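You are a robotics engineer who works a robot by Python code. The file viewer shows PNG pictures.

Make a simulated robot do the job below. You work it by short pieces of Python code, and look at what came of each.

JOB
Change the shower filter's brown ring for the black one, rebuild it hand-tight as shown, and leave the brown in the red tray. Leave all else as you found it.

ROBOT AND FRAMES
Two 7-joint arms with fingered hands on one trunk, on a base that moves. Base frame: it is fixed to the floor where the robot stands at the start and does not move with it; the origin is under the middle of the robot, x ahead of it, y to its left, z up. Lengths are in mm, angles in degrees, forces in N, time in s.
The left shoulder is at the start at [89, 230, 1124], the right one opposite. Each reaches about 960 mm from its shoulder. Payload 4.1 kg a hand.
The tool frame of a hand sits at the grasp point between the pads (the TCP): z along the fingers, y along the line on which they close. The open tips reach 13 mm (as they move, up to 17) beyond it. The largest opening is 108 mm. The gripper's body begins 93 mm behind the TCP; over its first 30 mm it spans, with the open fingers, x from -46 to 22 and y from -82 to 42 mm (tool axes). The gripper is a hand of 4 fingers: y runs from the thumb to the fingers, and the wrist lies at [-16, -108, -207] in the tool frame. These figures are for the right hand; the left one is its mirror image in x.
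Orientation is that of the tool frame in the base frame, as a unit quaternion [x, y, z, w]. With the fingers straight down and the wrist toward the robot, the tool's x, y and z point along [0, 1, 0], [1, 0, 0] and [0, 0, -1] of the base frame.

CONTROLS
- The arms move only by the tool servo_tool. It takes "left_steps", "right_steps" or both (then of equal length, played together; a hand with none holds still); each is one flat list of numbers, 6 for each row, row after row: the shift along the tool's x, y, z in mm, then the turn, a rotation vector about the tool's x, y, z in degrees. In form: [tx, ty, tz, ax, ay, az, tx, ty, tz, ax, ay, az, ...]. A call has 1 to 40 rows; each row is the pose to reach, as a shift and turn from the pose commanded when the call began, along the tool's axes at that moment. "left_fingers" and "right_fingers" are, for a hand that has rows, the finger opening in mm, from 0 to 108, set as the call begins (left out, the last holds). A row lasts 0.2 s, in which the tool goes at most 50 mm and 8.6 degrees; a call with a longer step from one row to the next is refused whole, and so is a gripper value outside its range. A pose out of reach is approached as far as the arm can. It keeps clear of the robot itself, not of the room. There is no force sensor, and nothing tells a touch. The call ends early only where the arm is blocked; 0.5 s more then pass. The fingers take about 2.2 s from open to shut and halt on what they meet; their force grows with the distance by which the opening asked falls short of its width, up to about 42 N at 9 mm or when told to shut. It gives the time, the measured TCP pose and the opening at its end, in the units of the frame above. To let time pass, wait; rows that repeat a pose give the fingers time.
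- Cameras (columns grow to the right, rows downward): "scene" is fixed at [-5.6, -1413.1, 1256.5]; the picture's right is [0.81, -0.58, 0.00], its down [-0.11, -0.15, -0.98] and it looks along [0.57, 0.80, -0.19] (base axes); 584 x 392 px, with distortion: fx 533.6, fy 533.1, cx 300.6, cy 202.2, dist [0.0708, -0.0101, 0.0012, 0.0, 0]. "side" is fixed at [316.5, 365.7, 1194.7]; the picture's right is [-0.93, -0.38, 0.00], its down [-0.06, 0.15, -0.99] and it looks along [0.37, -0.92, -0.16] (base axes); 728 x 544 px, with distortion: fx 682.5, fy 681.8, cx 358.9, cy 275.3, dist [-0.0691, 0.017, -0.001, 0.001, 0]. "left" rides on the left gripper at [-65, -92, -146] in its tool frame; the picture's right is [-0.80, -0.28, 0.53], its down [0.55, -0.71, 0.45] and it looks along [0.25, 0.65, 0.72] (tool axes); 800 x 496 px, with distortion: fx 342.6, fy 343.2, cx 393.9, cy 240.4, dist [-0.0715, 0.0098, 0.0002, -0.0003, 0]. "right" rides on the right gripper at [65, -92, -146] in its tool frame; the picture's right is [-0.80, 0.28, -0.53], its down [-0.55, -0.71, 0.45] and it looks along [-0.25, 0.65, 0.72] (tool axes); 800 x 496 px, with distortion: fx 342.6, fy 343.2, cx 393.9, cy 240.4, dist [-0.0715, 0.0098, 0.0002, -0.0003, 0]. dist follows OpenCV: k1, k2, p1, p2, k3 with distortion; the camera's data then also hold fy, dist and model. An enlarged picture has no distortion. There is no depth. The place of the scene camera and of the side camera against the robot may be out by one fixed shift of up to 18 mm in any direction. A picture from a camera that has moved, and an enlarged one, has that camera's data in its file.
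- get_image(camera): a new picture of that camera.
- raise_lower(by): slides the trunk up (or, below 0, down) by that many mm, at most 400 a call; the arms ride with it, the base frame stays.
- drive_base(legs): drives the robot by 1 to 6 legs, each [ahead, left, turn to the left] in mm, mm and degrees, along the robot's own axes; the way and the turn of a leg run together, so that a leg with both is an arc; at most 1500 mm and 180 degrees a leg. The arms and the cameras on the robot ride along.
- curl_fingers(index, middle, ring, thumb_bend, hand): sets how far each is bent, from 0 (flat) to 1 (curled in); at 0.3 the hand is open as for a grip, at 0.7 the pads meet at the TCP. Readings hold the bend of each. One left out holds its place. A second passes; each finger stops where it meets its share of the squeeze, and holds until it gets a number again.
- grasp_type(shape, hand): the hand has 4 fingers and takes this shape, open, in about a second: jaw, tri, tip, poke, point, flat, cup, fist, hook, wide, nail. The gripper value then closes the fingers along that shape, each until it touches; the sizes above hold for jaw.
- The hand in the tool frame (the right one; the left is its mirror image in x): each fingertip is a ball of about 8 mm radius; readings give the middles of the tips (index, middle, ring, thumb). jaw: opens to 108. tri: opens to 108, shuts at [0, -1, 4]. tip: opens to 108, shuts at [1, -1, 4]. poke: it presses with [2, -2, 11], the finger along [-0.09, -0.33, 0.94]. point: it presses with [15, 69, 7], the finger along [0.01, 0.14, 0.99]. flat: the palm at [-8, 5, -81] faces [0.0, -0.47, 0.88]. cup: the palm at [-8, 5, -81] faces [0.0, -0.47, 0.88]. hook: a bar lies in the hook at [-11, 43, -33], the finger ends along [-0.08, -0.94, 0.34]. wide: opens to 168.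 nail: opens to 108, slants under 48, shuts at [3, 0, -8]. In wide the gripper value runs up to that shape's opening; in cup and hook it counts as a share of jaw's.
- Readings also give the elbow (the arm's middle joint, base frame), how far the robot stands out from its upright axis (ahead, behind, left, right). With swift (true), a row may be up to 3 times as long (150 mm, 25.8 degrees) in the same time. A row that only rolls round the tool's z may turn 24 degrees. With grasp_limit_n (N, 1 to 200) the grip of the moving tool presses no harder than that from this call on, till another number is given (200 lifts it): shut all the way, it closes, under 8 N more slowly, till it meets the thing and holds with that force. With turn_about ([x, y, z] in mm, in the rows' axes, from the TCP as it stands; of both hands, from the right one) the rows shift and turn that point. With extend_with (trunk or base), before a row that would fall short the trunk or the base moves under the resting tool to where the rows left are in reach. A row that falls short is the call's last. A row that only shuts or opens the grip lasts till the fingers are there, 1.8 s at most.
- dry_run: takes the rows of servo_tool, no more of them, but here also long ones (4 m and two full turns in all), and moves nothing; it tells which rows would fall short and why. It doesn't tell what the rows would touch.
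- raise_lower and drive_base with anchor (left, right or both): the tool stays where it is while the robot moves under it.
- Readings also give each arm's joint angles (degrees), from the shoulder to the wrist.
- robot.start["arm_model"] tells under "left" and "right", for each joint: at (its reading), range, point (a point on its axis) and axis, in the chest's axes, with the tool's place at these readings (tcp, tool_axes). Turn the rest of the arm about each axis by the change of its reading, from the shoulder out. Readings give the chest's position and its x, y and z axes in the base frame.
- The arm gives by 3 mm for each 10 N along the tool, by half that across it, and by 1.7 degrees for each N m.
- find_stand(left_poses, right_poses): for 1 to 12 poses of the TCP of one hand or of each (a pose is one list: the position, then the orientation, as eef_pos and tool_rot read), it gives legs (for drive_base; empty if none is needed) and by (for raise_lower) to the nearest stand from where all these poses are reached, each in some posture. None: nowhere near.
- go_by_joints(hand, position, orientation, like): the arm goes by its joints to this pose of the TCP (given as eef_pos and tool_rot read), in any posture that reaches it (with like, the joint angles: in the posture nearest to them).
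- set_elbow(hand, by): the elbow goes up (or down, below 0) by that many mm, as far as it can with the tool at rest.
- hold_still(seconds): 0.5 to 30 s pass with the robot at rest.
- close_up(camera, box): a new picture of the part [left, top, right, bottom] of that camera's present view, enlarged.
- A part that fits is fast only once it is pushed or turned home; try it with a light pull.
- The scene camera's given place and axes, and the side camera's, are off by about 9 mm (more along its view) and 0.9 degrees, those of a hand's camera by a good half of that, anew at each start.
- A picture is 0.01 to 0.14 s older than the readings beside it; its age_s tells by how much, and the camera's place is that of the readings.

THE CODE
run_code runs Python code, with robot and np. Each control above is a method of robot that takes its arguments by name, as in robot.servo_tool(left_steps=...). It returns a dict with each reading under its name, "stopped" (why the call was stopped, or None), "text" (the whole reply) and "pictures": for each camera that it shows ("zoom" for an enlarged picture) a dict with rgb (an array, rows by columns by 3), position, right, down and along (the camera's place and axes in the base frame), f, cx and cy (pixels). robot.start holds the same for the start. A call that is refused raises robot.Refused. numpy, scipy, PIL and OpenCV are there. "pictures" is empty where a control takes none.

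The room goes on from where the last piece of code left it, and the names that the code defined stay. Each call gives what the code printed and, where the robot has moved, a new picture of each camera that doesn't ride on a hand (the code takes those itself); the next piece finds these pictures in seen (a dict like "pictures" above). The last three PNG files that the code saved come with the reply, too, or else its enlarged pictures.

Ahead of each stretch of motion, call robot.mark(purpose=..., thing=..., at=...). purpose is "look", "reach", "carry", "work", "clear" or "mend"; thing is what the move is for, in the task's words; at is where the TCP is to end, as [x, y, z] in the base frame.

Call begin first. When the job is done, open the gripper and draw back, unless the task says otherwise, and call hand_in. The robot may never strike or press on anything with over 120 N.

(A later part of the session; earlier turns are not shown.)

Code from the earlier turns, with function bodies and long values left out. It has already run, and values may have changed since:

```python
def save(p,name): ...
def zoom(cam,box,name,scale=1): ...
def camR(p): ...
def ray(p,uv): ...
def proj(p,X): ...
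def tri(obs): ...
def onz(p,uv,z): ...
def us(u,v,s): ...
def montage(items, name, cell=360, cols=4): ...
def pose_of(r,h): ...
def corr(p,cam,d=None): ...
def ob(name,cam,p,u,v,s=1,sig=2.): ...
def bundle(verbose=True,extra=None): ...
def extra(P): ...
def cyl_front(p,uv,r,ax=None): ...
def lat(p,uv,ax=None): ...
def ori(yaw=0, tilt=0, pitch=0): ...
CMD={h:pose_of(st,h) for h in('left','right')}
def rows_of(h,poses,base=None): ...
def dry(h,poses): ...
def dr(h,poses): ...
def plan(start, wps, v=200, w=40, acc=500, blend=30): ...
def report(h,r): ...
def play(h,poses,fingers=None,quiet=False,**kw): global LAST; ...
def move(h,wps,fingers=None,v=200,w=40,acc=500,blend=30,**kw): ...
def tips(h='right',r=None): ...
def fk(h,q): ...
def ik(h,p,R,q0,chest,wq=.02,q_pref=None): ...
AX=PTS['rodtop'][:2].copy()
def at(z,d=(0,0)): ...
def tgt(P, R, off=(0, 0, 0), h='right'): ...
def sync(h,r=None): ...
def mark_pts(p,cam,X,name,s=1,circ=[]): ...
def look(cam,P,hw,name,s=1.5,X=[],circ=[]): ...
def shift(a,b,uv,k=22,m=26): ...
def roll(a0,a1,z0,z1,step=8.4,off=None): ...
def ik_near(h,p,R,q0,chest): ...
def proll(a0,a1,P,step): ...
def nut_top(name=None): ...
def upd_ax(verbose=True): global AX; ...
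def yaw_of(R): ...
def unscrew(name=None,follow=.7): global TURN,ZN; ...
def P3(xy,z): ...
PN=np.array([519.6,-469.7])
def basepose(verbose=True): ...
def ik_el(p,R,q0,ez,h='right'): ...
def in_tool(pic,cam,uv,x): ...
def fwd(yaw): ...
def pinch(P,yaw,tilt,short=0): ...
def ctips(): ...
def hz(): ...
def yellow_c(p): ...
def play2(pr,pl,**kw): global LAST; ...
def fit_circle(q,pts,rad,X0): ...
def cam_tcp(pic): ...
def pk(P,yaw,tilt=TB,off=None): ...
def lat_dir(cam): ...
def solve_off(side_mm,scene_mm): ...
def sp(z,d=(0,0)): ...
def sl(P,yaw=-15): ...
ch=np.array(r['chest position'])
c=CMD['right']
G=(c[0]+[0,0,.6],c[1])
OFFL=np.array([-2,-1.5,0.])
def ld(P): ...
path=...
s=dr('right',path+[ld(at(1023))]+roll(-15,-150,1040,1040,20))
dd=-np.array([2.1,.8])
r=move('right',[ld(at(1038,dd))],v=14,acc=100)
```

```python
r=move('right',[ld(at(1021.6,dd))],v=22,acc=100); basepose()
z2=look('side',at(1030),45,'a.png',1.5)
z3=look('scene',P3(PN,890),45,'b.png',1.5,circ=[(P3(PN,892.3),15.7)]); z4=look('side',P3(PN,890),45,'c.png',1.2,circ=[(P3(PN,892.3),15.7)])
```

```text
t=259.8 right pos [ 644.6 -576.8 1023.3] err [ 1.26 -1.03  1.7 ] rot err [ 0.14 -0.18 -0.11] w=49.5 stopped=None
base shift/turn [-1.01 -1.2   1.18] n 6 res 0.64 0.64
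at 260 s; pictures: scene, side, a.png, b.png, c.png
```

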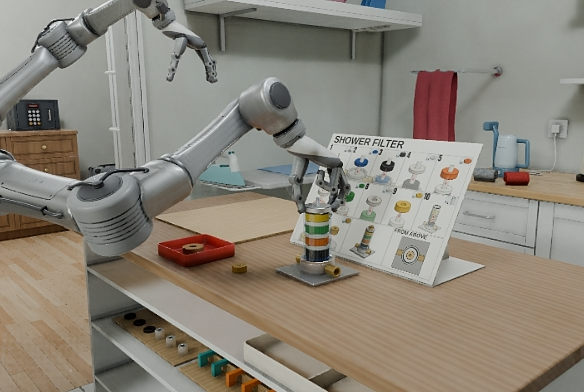

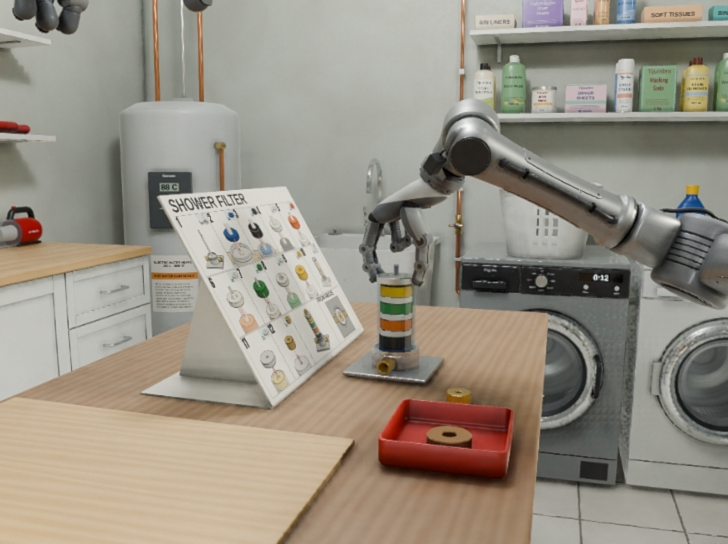

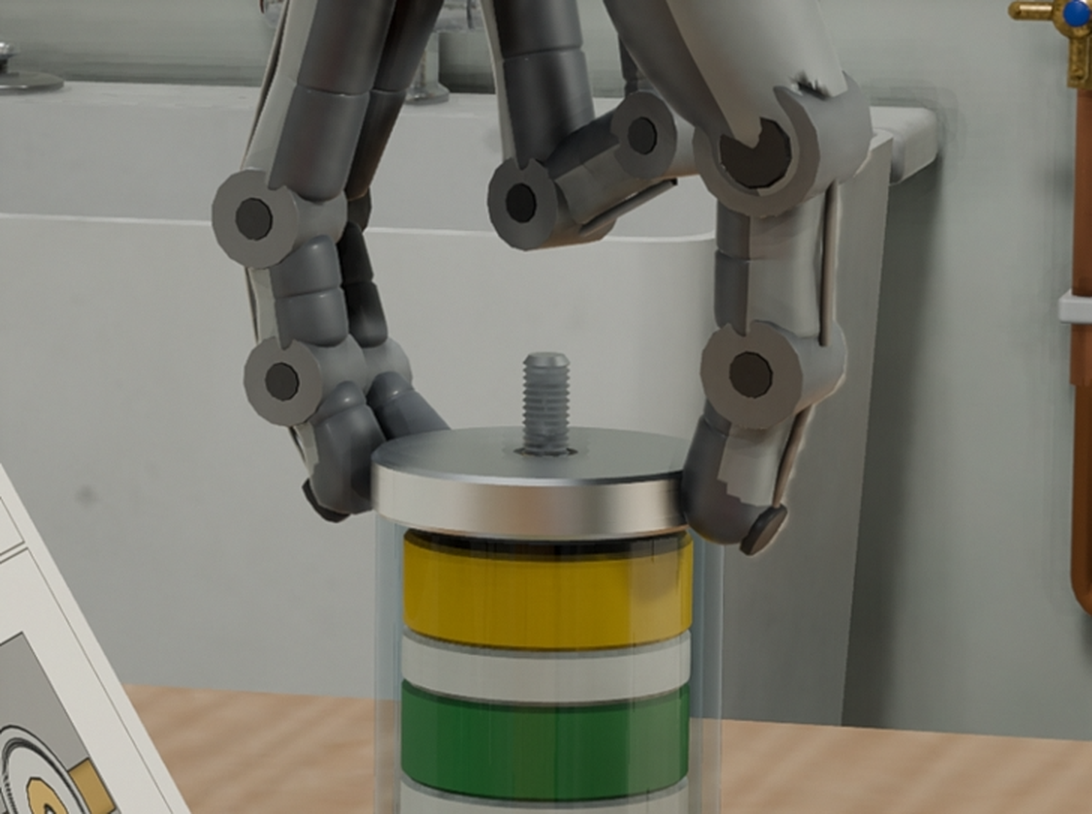

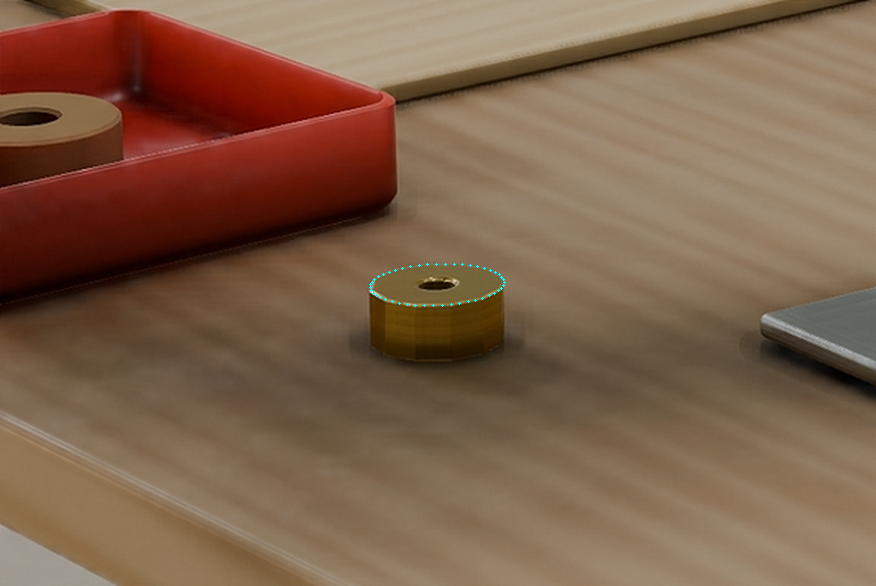

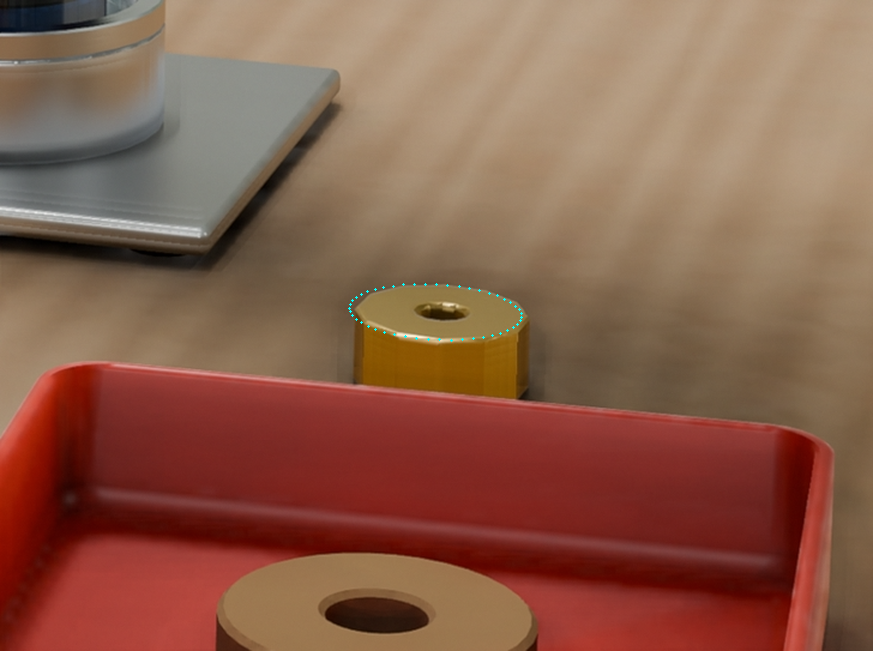

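```python
robot.mark(purpose='clear',thing='lid',at=[643,-576,1070])
c=CMD['right']
play('right',[(c[0]+[0,0,1.2],c[1])]*3,fingers=74,quiet=True)
PN=np.array([519.0,-470.2]); OFFN=np.array([-.8,-.3,0])
robot.mark(purpose='reach',thing='brass nut',at=[519,-470,894])
path=plan(CMD['right'],[(c[0]+[0,0,58],c[1],130),tgt(P3(PN+[22,-18],1055),ori(-8),OFFN),tgt(P3(PN,985),ori(0),OFFN)],blend=[15,35],v=180)
n1=len(path)
path=plan(CMD['right'],[(c[0]+[0,0,58],c[1],130),tgt(P3(PN+[22,-18],1055),ori(-8),OFFN),tgt(P3(PN,985),ori(0),OFFN),tgt(P3(PN,905),ori(0),OFFN),tgt(P3(PN,893.3),ori(0),OFFN)+(40,)],blend=[15,35,20,4],v=180)
s=dr('right',path); print(len(path),s); assert s=='ok'
r=play('right',path); print(r['right_joint angles'],r['right_elbow'])
X=list(ctips()[[0,1,3]]); print(np.array(X))
z3=look('scene',P3(PN,890),50,'b.png',1.8,X); z1=look('right',P3(PN,888),45,'a.png',1.2,X)
```

```text
14 ok
t=264.1 right pos [ 519.1 -468.8  893.8] err [-0.2  0.6  0.5] rot err [ 0.16  0.   -0.32] w=73.4 stopped=None
[2.6, 70.8, 7.5, 130.1, 58.6, -79.9, 36.8] [112.6, -602.1, 971.1]
[[ 563.5 -460.4  889.6]
 [ 564.4 -478.2  888.9]
 [ 474.6 -474.8  889.8]]
at 264 s; pictures: scene, side, b.png, a.png
```

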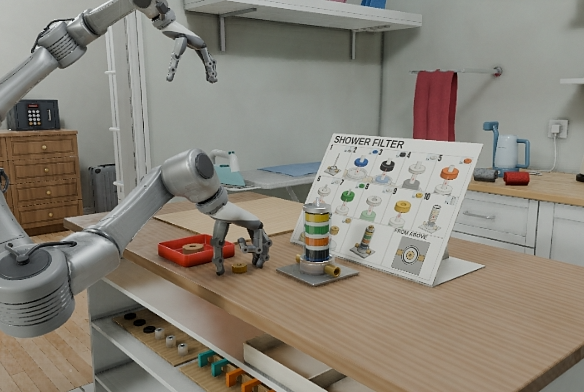

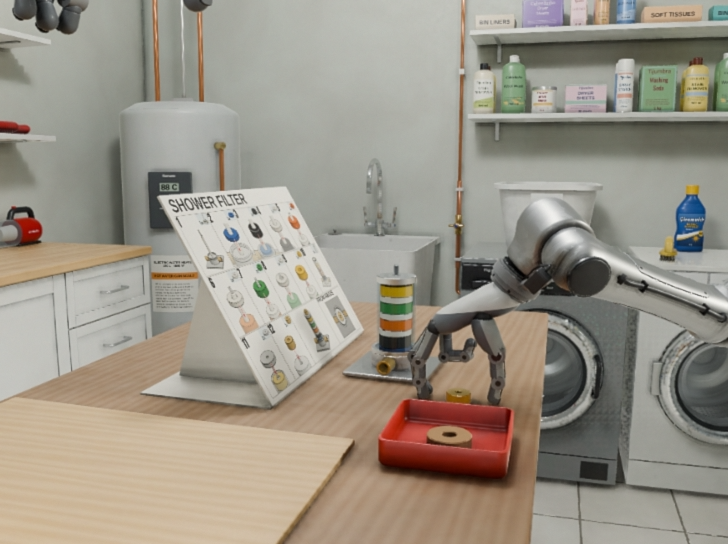

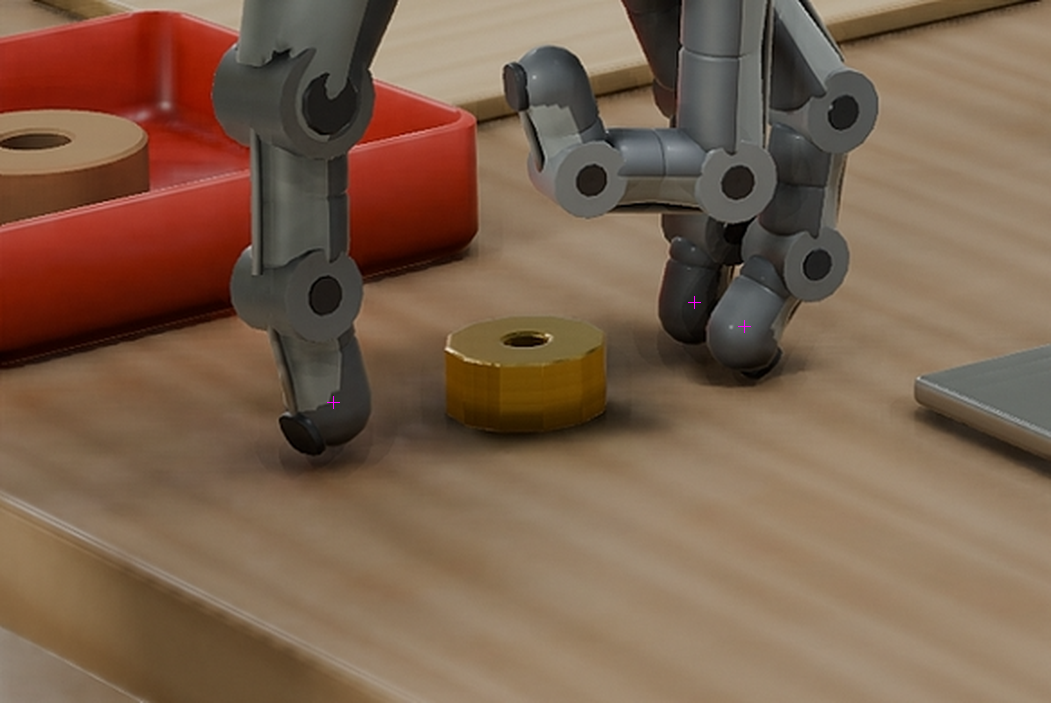

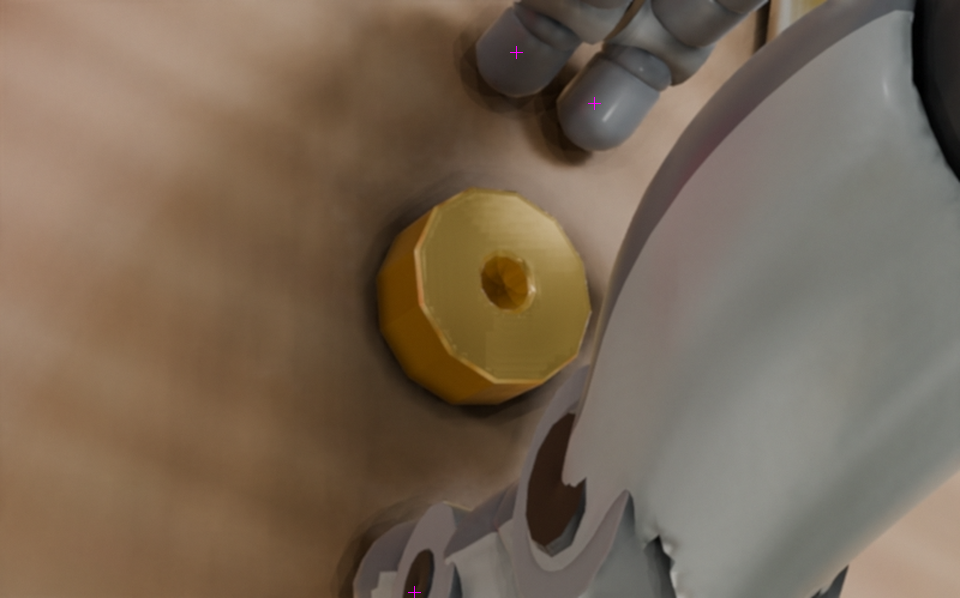

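```python
c=CMD['right']
r=play('right',[c],fingers=12,grasp_limit_n=10); print(r['right_fingertips'])
robot.mark(purpose='carry',thing='brass nut',at=[643,-576,1044]); upd_ax()
YN=70
def nt(P,yaw): return tgt(np.array(P,float),ori(yaw),OFFN)
path=plan(c,[(c[0]+[0,0,70],ori(5),120),nt([552,-498,1052],25),nt(at(1076,(-12,10)),YN-8),nt(at(1059),YN)+(50,)],blend=[25,30,10],v=160,acc=350)
s=dr('right',path+[nt(at(1042),YN)]+roll(YN,-150,1042,1042,20)); print(len(path),s)
q=np.array(r['right_joint angles']); out=[]
for p_,R_ in path: q,e=ik_near('right',p_,R_,q,ch); out.append((fk('right',q)[2][3]+ch).round().astype(int).tolist())
print(out[::2],q.round())
assert s=='ok'
r=play('right',path); print(r['right_joint angles'],r['right_elbow'],r['right_fingertips'])
C=[(at(1044),15.7),(at(1058),15.7)]
z2=look('side',at(1040),45,'a.png',1.5,circ=C); z3=look('scene',at(1040),45,'b.png',1.8,circ=C); z1=look('right',at(1050),35,'c.png',1.4,[at(1038.5),at(1058)])
```

```text
t=266.0 right pos [ 519.  -468.8  893.5] err [-0.3  0.6  0.2] rot err [ 0.16  0.   -0.32] w=24.1 stopped=None
[[10.0, 16.7, 3.8], [-8.6, 18.8, 4.1], [-27.4, -8.3, -65.3], [-1.5, -22.6, 2.6]]
base shift/turn [-0.87 -1.35  1.12] n 5 res 0.6 0.6
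14 ok
[[115, -601, 977], [124, -608, 1003], [145, -611, 1035], [186, -605, 1061], [241, -586, 1072], [304, -553, 1102], [341, -524, 1129]] [  71.   65.  -14.   45.   92. -115.  -67.]
t=269.5 right pos [ 643.1 -576.9 1060.6] err [ 0.2 -1.   1.6] rot err [-0.25 -0.07 -0.15] w=24.5 stopped=None
[71.5, 68.7, -21.8, 47.4, 99.2, -111.8, -65.7] [336.6, -529.1, 1143.4] [[10.0, 16.7, 3.8], [-9.9, 19.1, 4.0], [-27.3, -3.0, -71.3], [-1.5, -22.6, 2.6]]
at 269 s; pictures: scene, side, a.png, b.png, c.png
```

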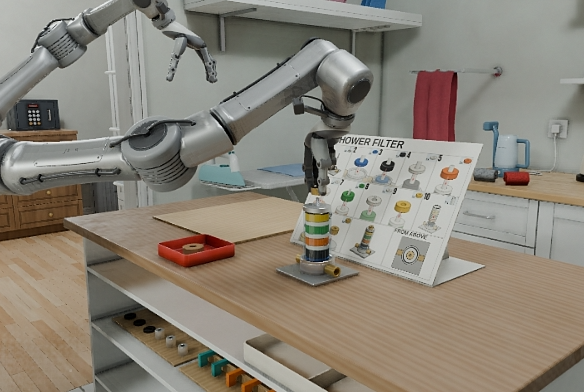

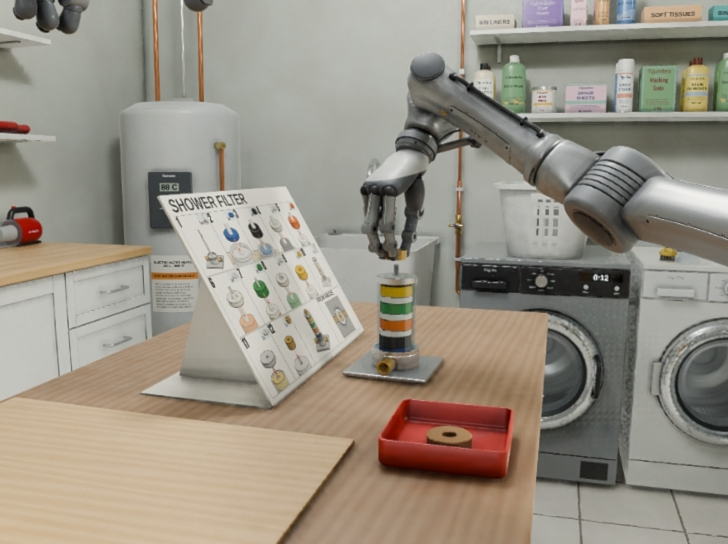

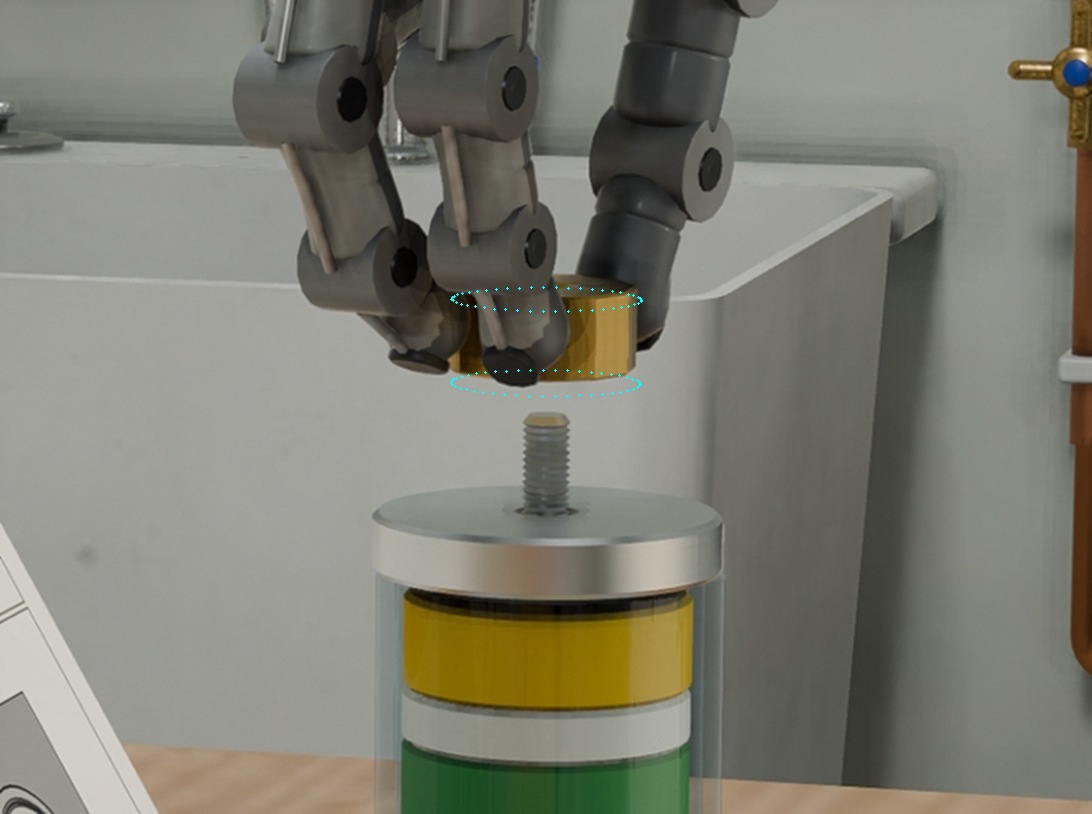

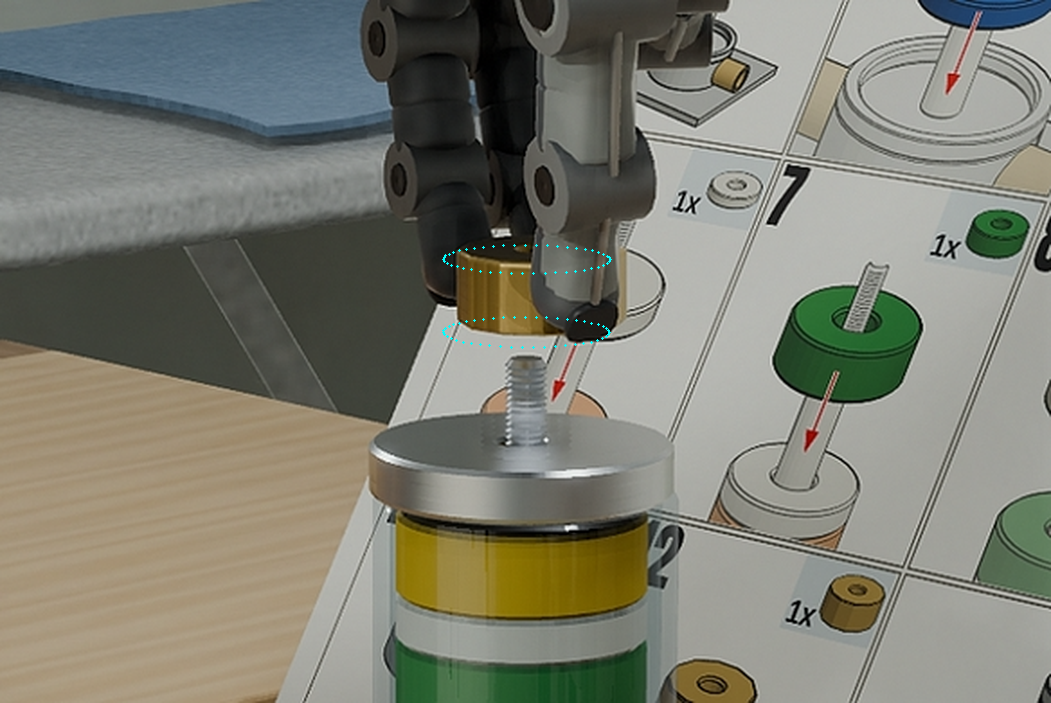

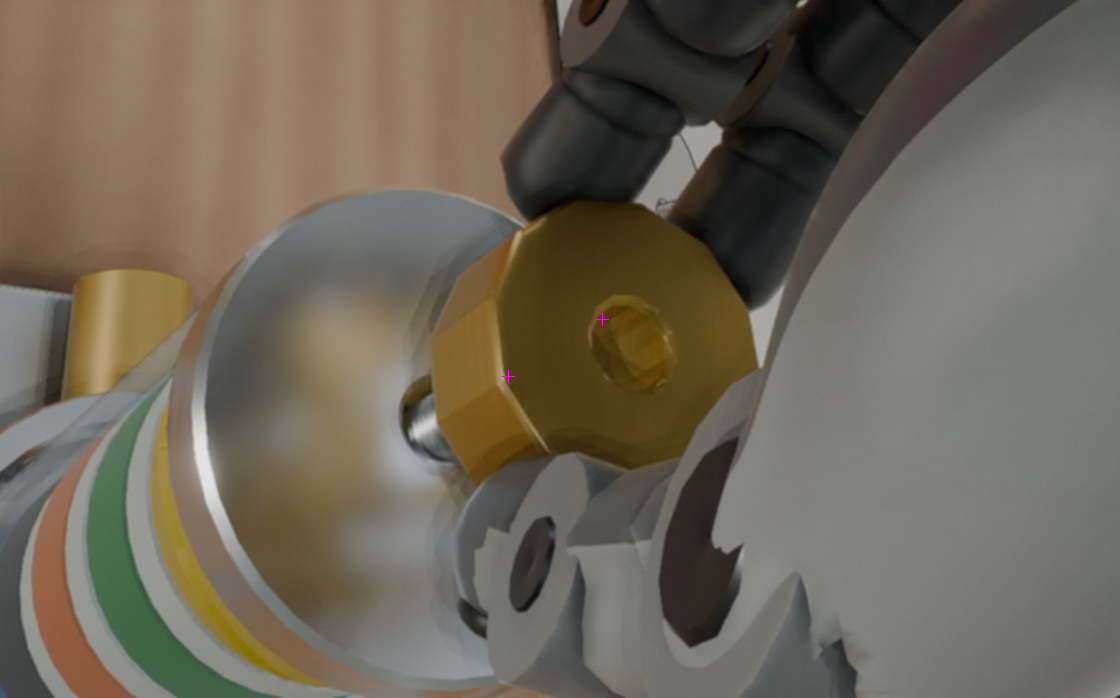

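```python
print(CMD['right'], AX)
look('side',at(1045),30,'a.png',6)
look('scene',at(1045),30,'b.png',6)
```

```text
(array([ 642.9, -575.9, 1059. ]), Rotation.from_matrix(array([[-0.94,  0.34,  0.  ],
                            [ 0.34,  0.94,  0.  ],
                            [ 0.  ,  0.  , -1.  ]]))) [ 643.55 -576.45]
at 269 s; pictures: none, as the robot has not moved
```

View a.png

```text
The path a.png is not an absolute path, it should start with `/`. Maybe you meant /a.png?
```

```python
import os
print(os.getcwd())
ps=look('side',at(1046),28,'a.png',1.3,X=[at(1038.5),at(1046)],circ=[(at(1046),15.75),(at(1060),15.75)])
pc=look('scene',at(1046),28,'b.png',1.6,X=[at(1038.5),at(1046)],circ=[(at(1046),15.75),(at(1060),15.75)])
print(lat_dir('side'),lat_dir('scene'))
```

```text
/workdir/runs/start0
[-0.94 -0.33] [ 0.79 -0.61]
at 269 s; pictures: a.png, b.png
```

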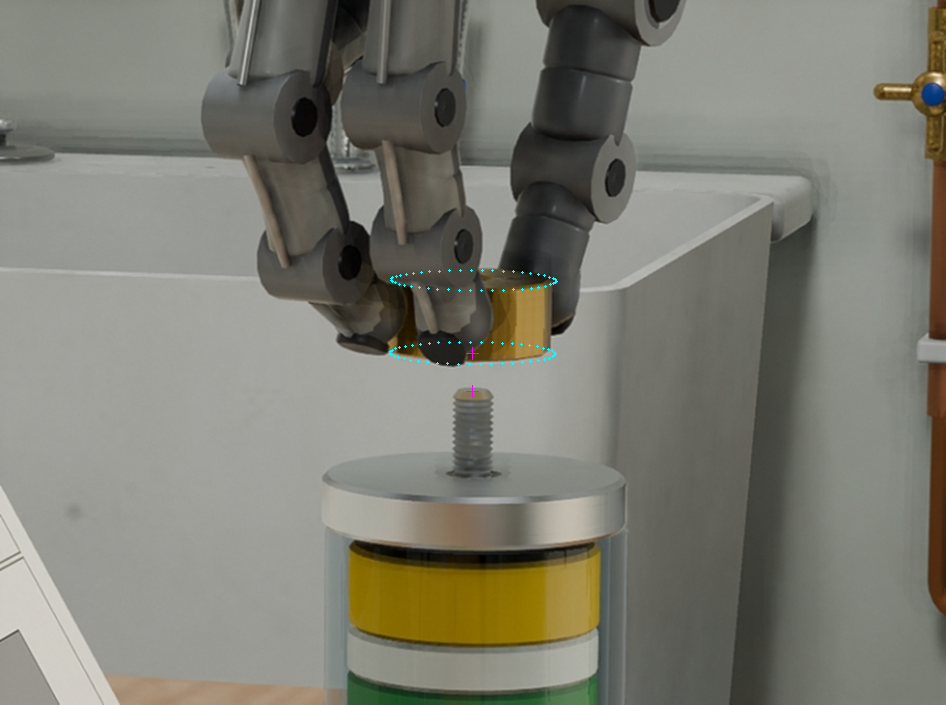

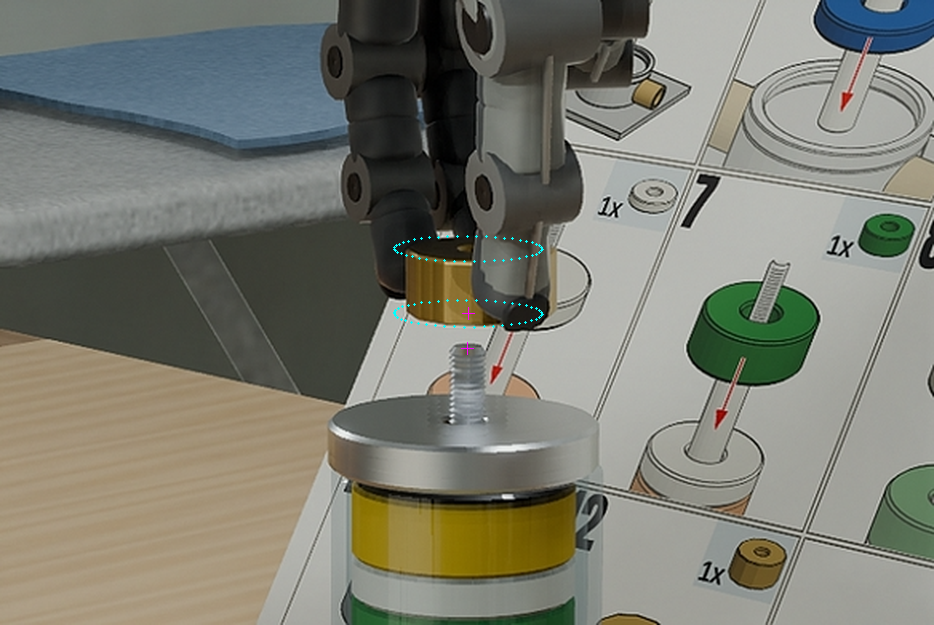

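```python
dd=-solve_off(-1.0,2.55); print(dd)
P0,R0=CMD['right']
P1=P0+np.array([dd[0],dd[1],-5.0])
robot.mark(purpose='carry',thing='brass nut',at=[float(P1[0]),float(P1[1]),1040.5])
r=play('right',[(P0+(P1-P0)*k,R0) for k in (.35,.8,1)])
ps=look('side',at(1044),28,'a.png',1.5,X=[at(1038.5)],circ=[(at(1041),15.75),(at(1055),15.75)])
pc=look('scene',at(1044),28,'b.png',1.9,X=[at(1038.5)],circ=[(at(1041),15.75),(at(1055),15.75)])
```

```text
[-1.74  1.93]
t=271.3 right pos [ 640.9 -573.8 1055. ] err [-0.27  0.17  1.  ] rot err [-0.23  0.04 -0.15] w=24.6 stopped=None
at 271 s; pictures: scene, side, a.png, b.png
```

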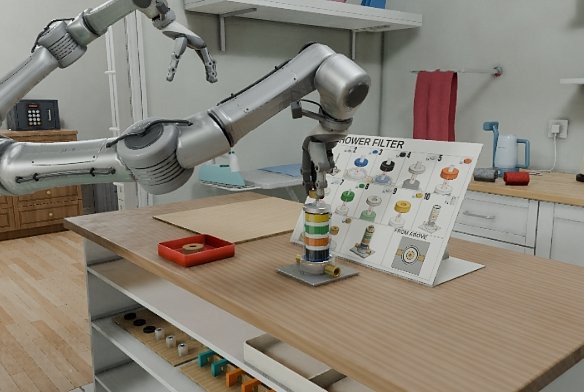

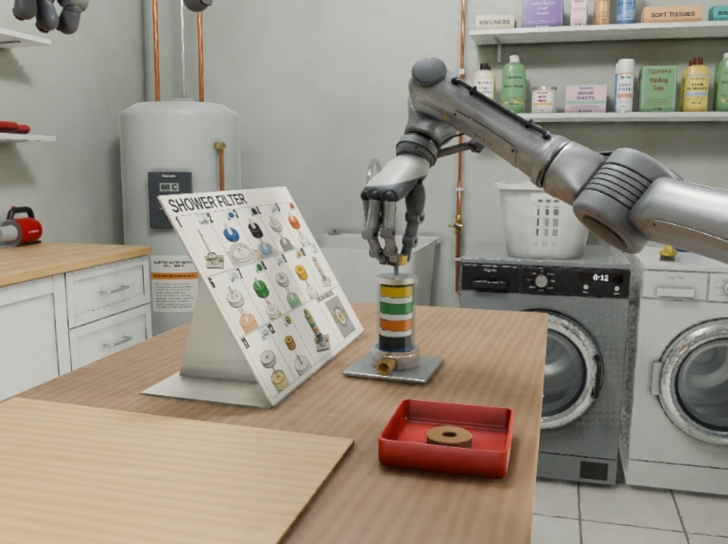

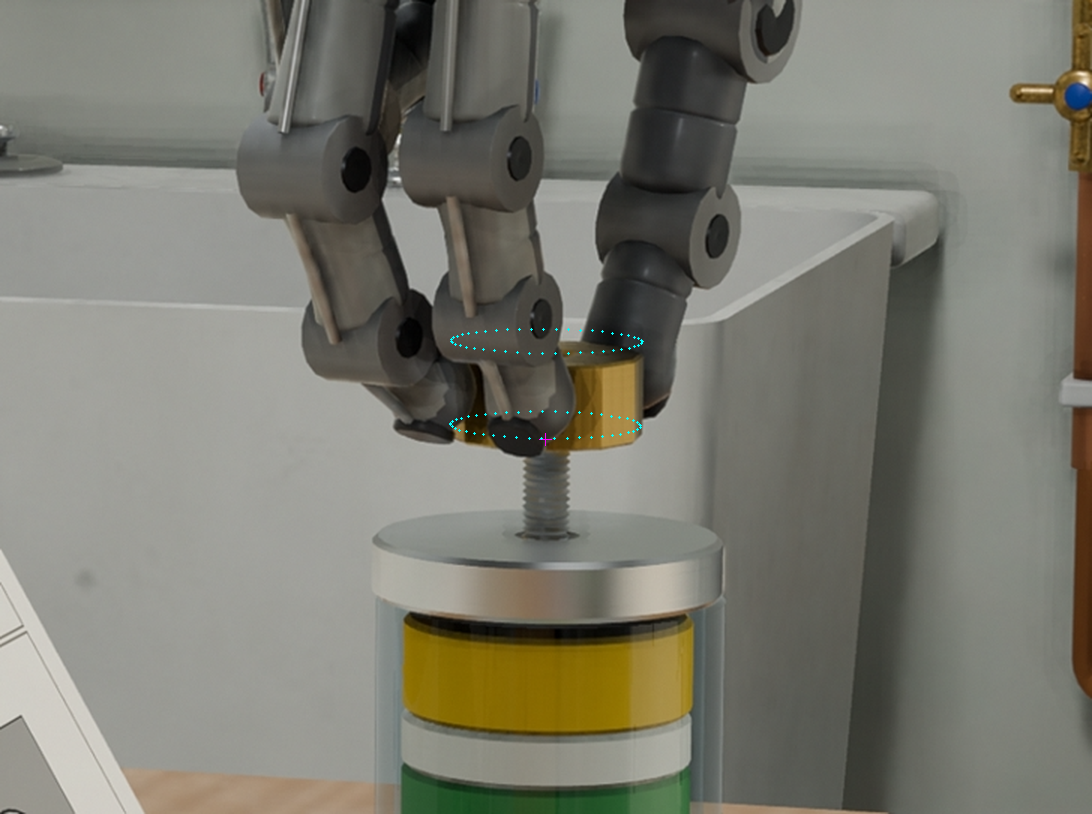

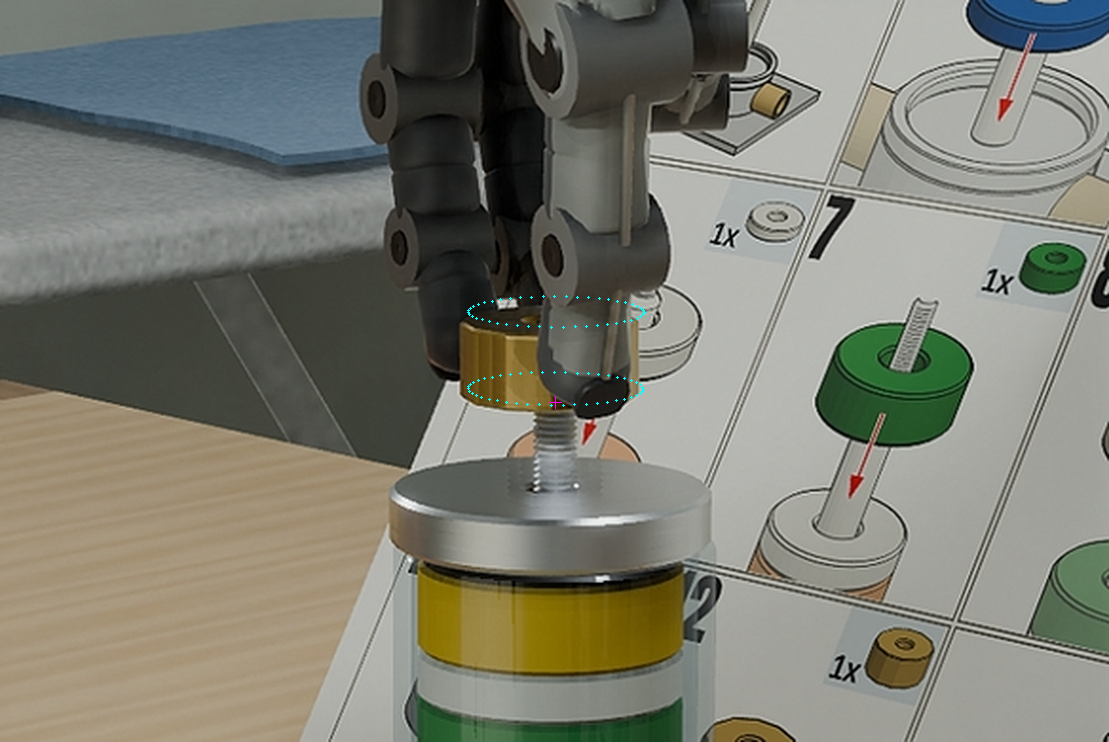

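```python
dd=-solve_off(0.1,-0.9); print(dd)
P0,R0=CMD['right']
P1=P0+np.array([dd[0],dd[1],0.0])
r=play('right',[(P1,R0)])
ps=look('side',at(1044),28,'a.png',1.5,X=[at(1038.5)],circ=[(at(1039),15.75),(at(1053),15.75)])
pc=look('scene',at(1044),28,'b.png',1.9,X=[at(1038.5)],circ=[(at(1039),15.75),(at(1053),15.75)])
```

```text
[ 0.43 -0.92]
t=272.0 right pos [ 641.2 -574.6 1054.1] err [-0.4   0.29  0.1 ] rot err [-0.25 -0.07 -0.15] w=24.1 stopped=None
at 272 s; pictures: scene, side, a.png, b.png
```

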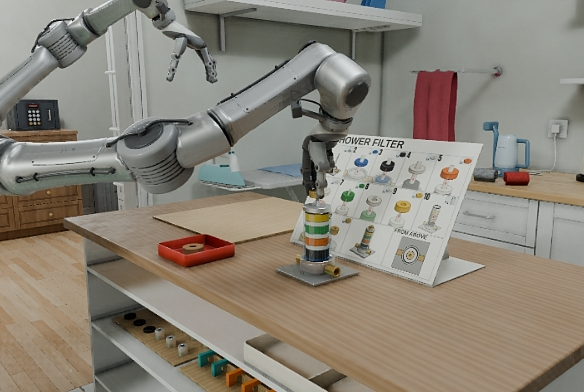

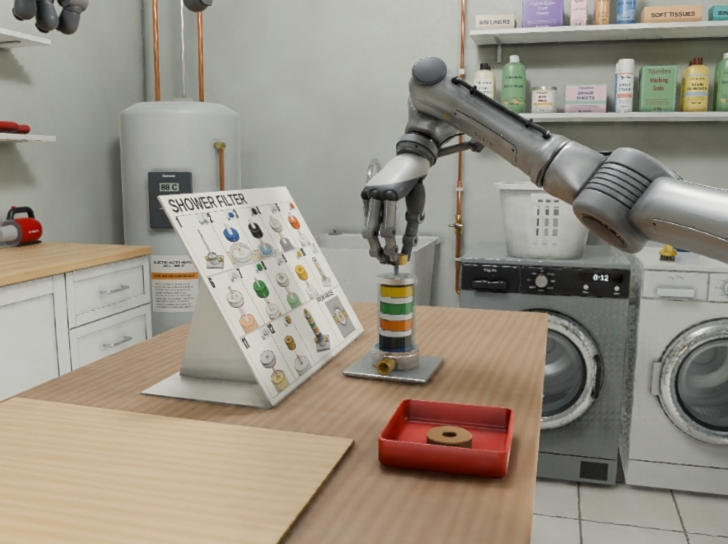

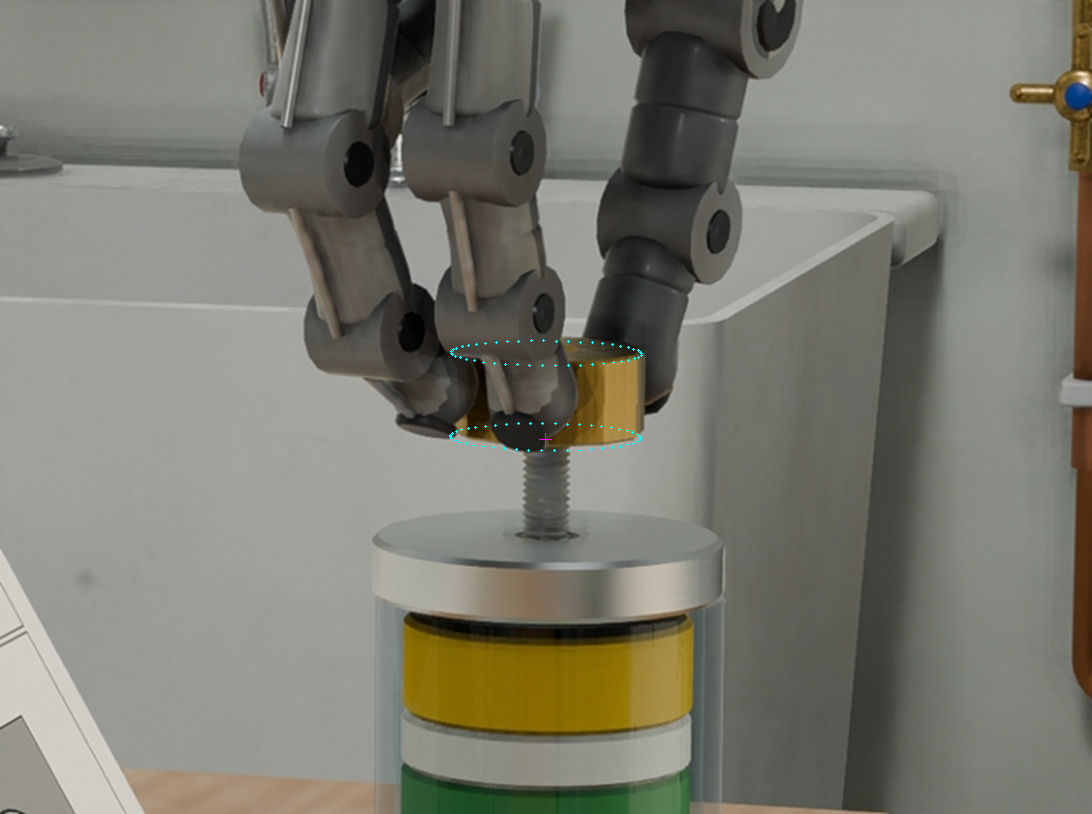

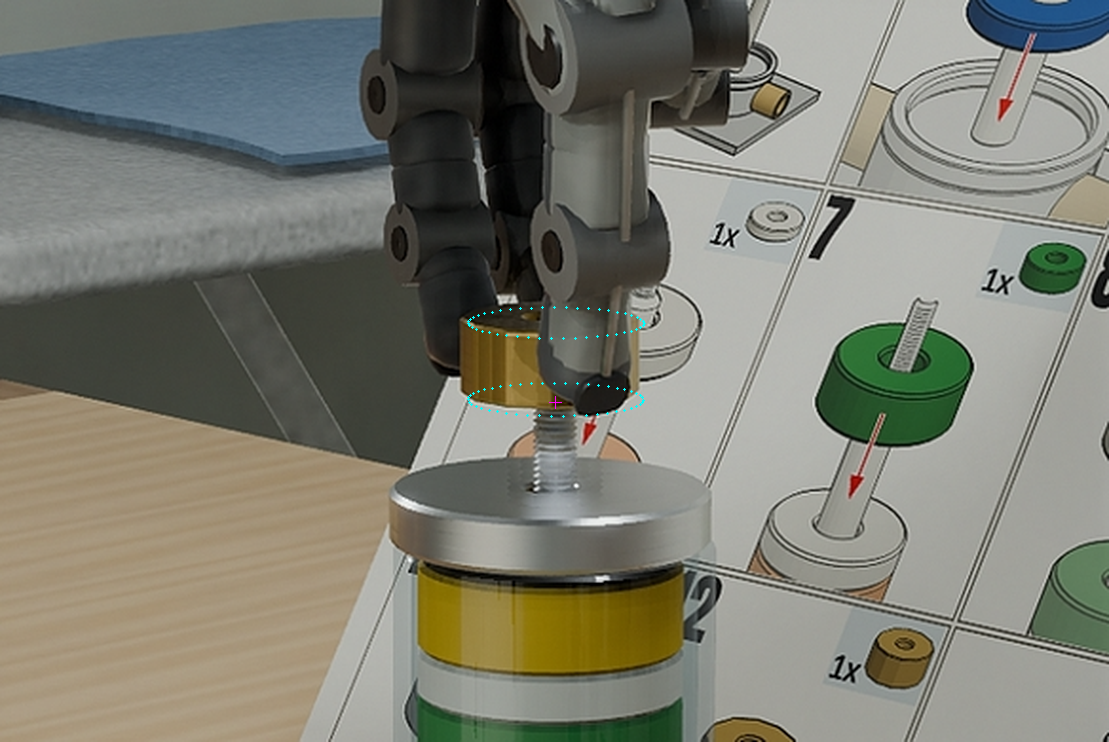

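```python
dd=-solve_off(0.2,-0.75); print(dd)
P0,R0=CMD['right']
P1=P0+np.array([dd[0],dd[1],0.0])
r=play('right',[(P1,R0),(P1+[0,0,-1.2],R0),(P1+[0,0,-3.0],R0)])
ps=look('side',at(1044),28,'a.png',1.5,X=[at(1038.5)],circ=[(at(1036.5),15.75),(at(1050.5),15.75)])
pc=look('scene',at(1044),28,'b.png',1.9,X=[at(1038.5)],circ=[(at(1036.5),15.75),(at(1050.5),15.75)])
```

```text
[ 0.44 -0.66]
t=273.1 right pos [ 642.1 -574.6 1052.2] err [0.06 0.95 1.2 ] rot err [-0.23  0.04 -0.15] w=24.4 stopped=None
at 273 s; pictures: scene, side, a.png, b.png
```

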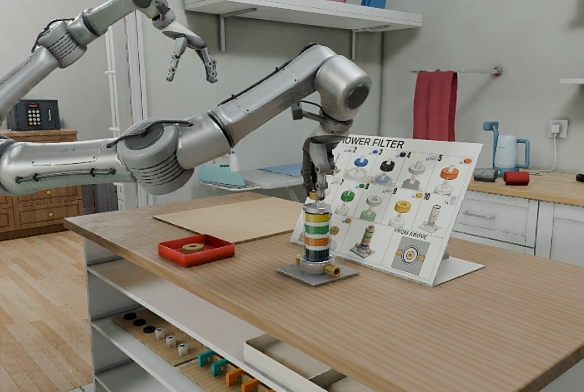

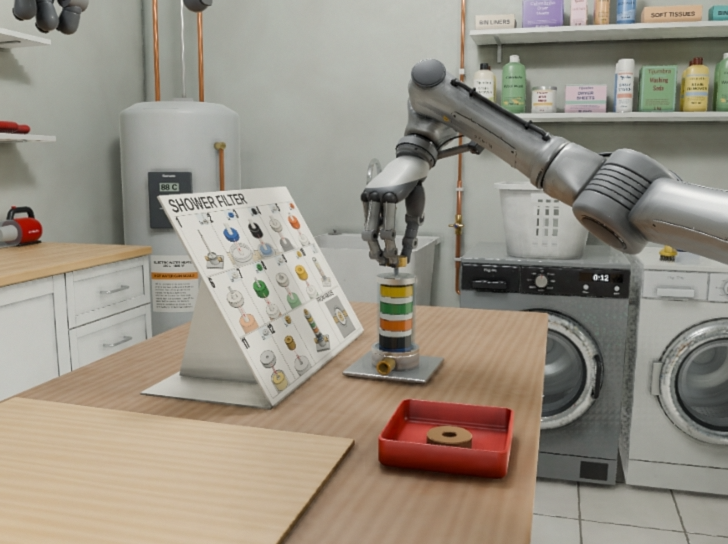

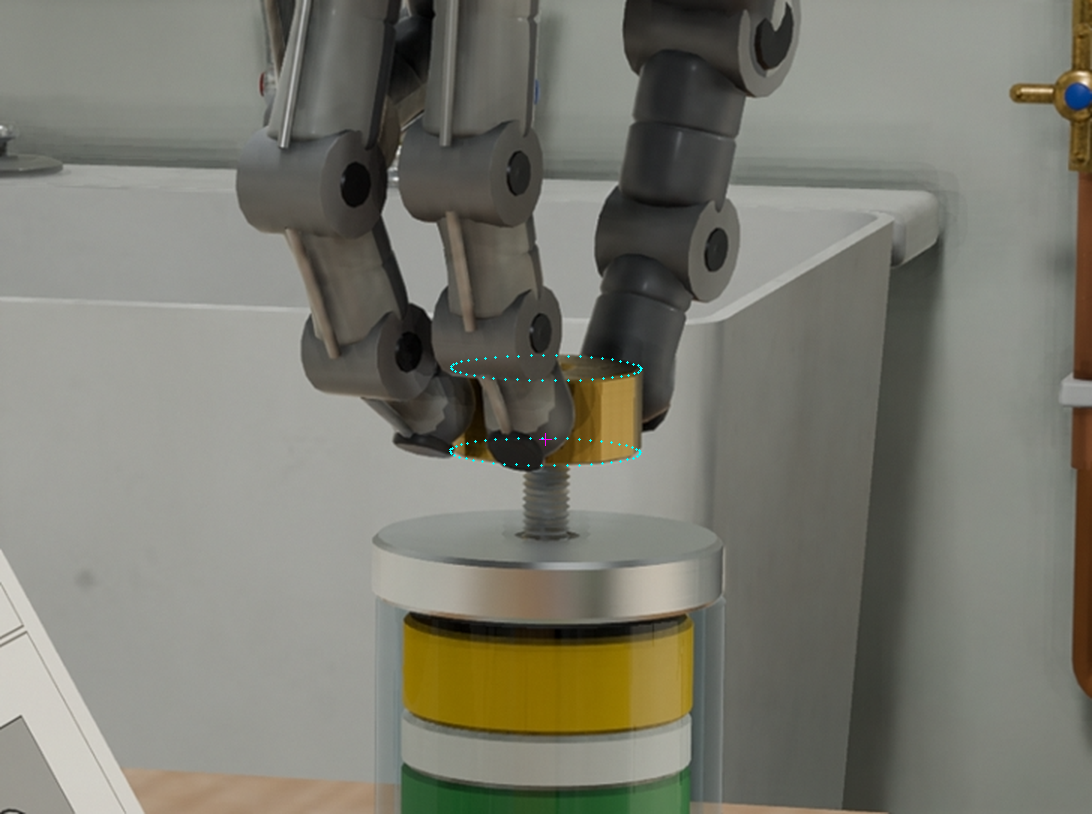

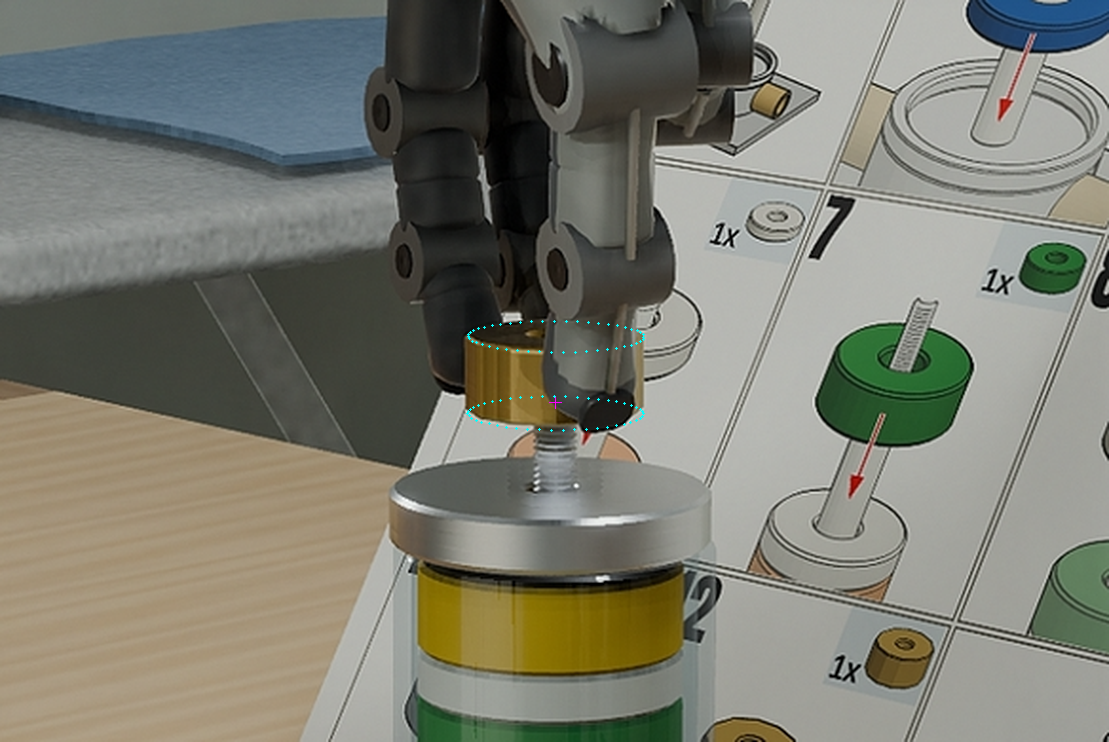

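```python
P0,R0=CMD['right']
r=play('right',[(P0+[0,0,-k],R0) for k in (1.5,4,6.5,8.5,9.7,10.2)])
ps=look('side',at(1040),28,'a.png',1.5,X=[at(1038.5)],circ=[(at(1028),15.75),(at(1042),15.75)])
pc=look('scene',at(1040),28,'b.png',1.9,X=[at(1038.5)],circ=[(at(1028),15.75),(at(1042),15.75)])
print(nut_top(),CMD['right'][0]); basepose(); print(r['text'])
```

```text
t=274.8 right pos [ 642.9 -575.6 1040.6] err [ 0.86 -0.05 -0.2 ] rot err [-0.25 -0.07 -0.15] w=25.0 stopped=None
[1040.1 1040.6] [ 642.04 -575.55 1040.8 ]
base shift/turn [-0.98 -1.44  1.21] n 6 res 0.85 0.85
t: 274.8
left_eef_pos: [638.2, -11.3, 1286.8]
left_tool_rot: [0.707, 0.707, 0.0, -0.001]
left_grip_width: 107.5
left_shape: jaw
left_bend: [0.3, 0.3, 0.3, 0.3]
left_fingertips: [[-9.4, 61.2, 4.0], [10.2, 61.0, 3.6], [27.8, 63.0, 0.0], [6.9, -60.2, 1.6]]
left_joint angles: [127.5, 40.2, -79.6, 61.1, -84.9, 89.9, -131.1]
left_elbow: [373.4, 275.8, 1379.4]
right_eef_pos: [642.9, -575.6, 1040.6]
right_tool_rot: [0.175, 0.985, -0.002, 0.001]
right_grip_width: 25.0
right_shape: tri
right_bend: [0.63, 0.62, 1.0, 0.59]
right_fingertips: [[9.4, 16.9, 4.3], [-8.6, 18.4, 4.4], [-27.3, -3.0, -71.3], [-1.0, -23.3, 2.9]]
right_joint angles: [68.6, 70.6, -25.0, 50.8, 103.9, -108.2, -65.3]
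right_elbow: [323.5, -540.2, 1135.3]
right joints allow a turn about the tool's z of: [230.0, -10.0]
trunk travel left (down, up): [-600.0, 340.0]
robot x, y, heading: [3.4, -1.5, 0.0]
stands out: [720.0, 289.0, 349.0, 732.0]
chest position: [4.4, -3.0, 1093.6]
chest axes: [[1.0, 0.0, -0.0041], [0.0, 1.0, 0.0019], [0.0041, -0.0019, 1.0]]
at 275 s; pictures: scene, side, a.png, b.png
```

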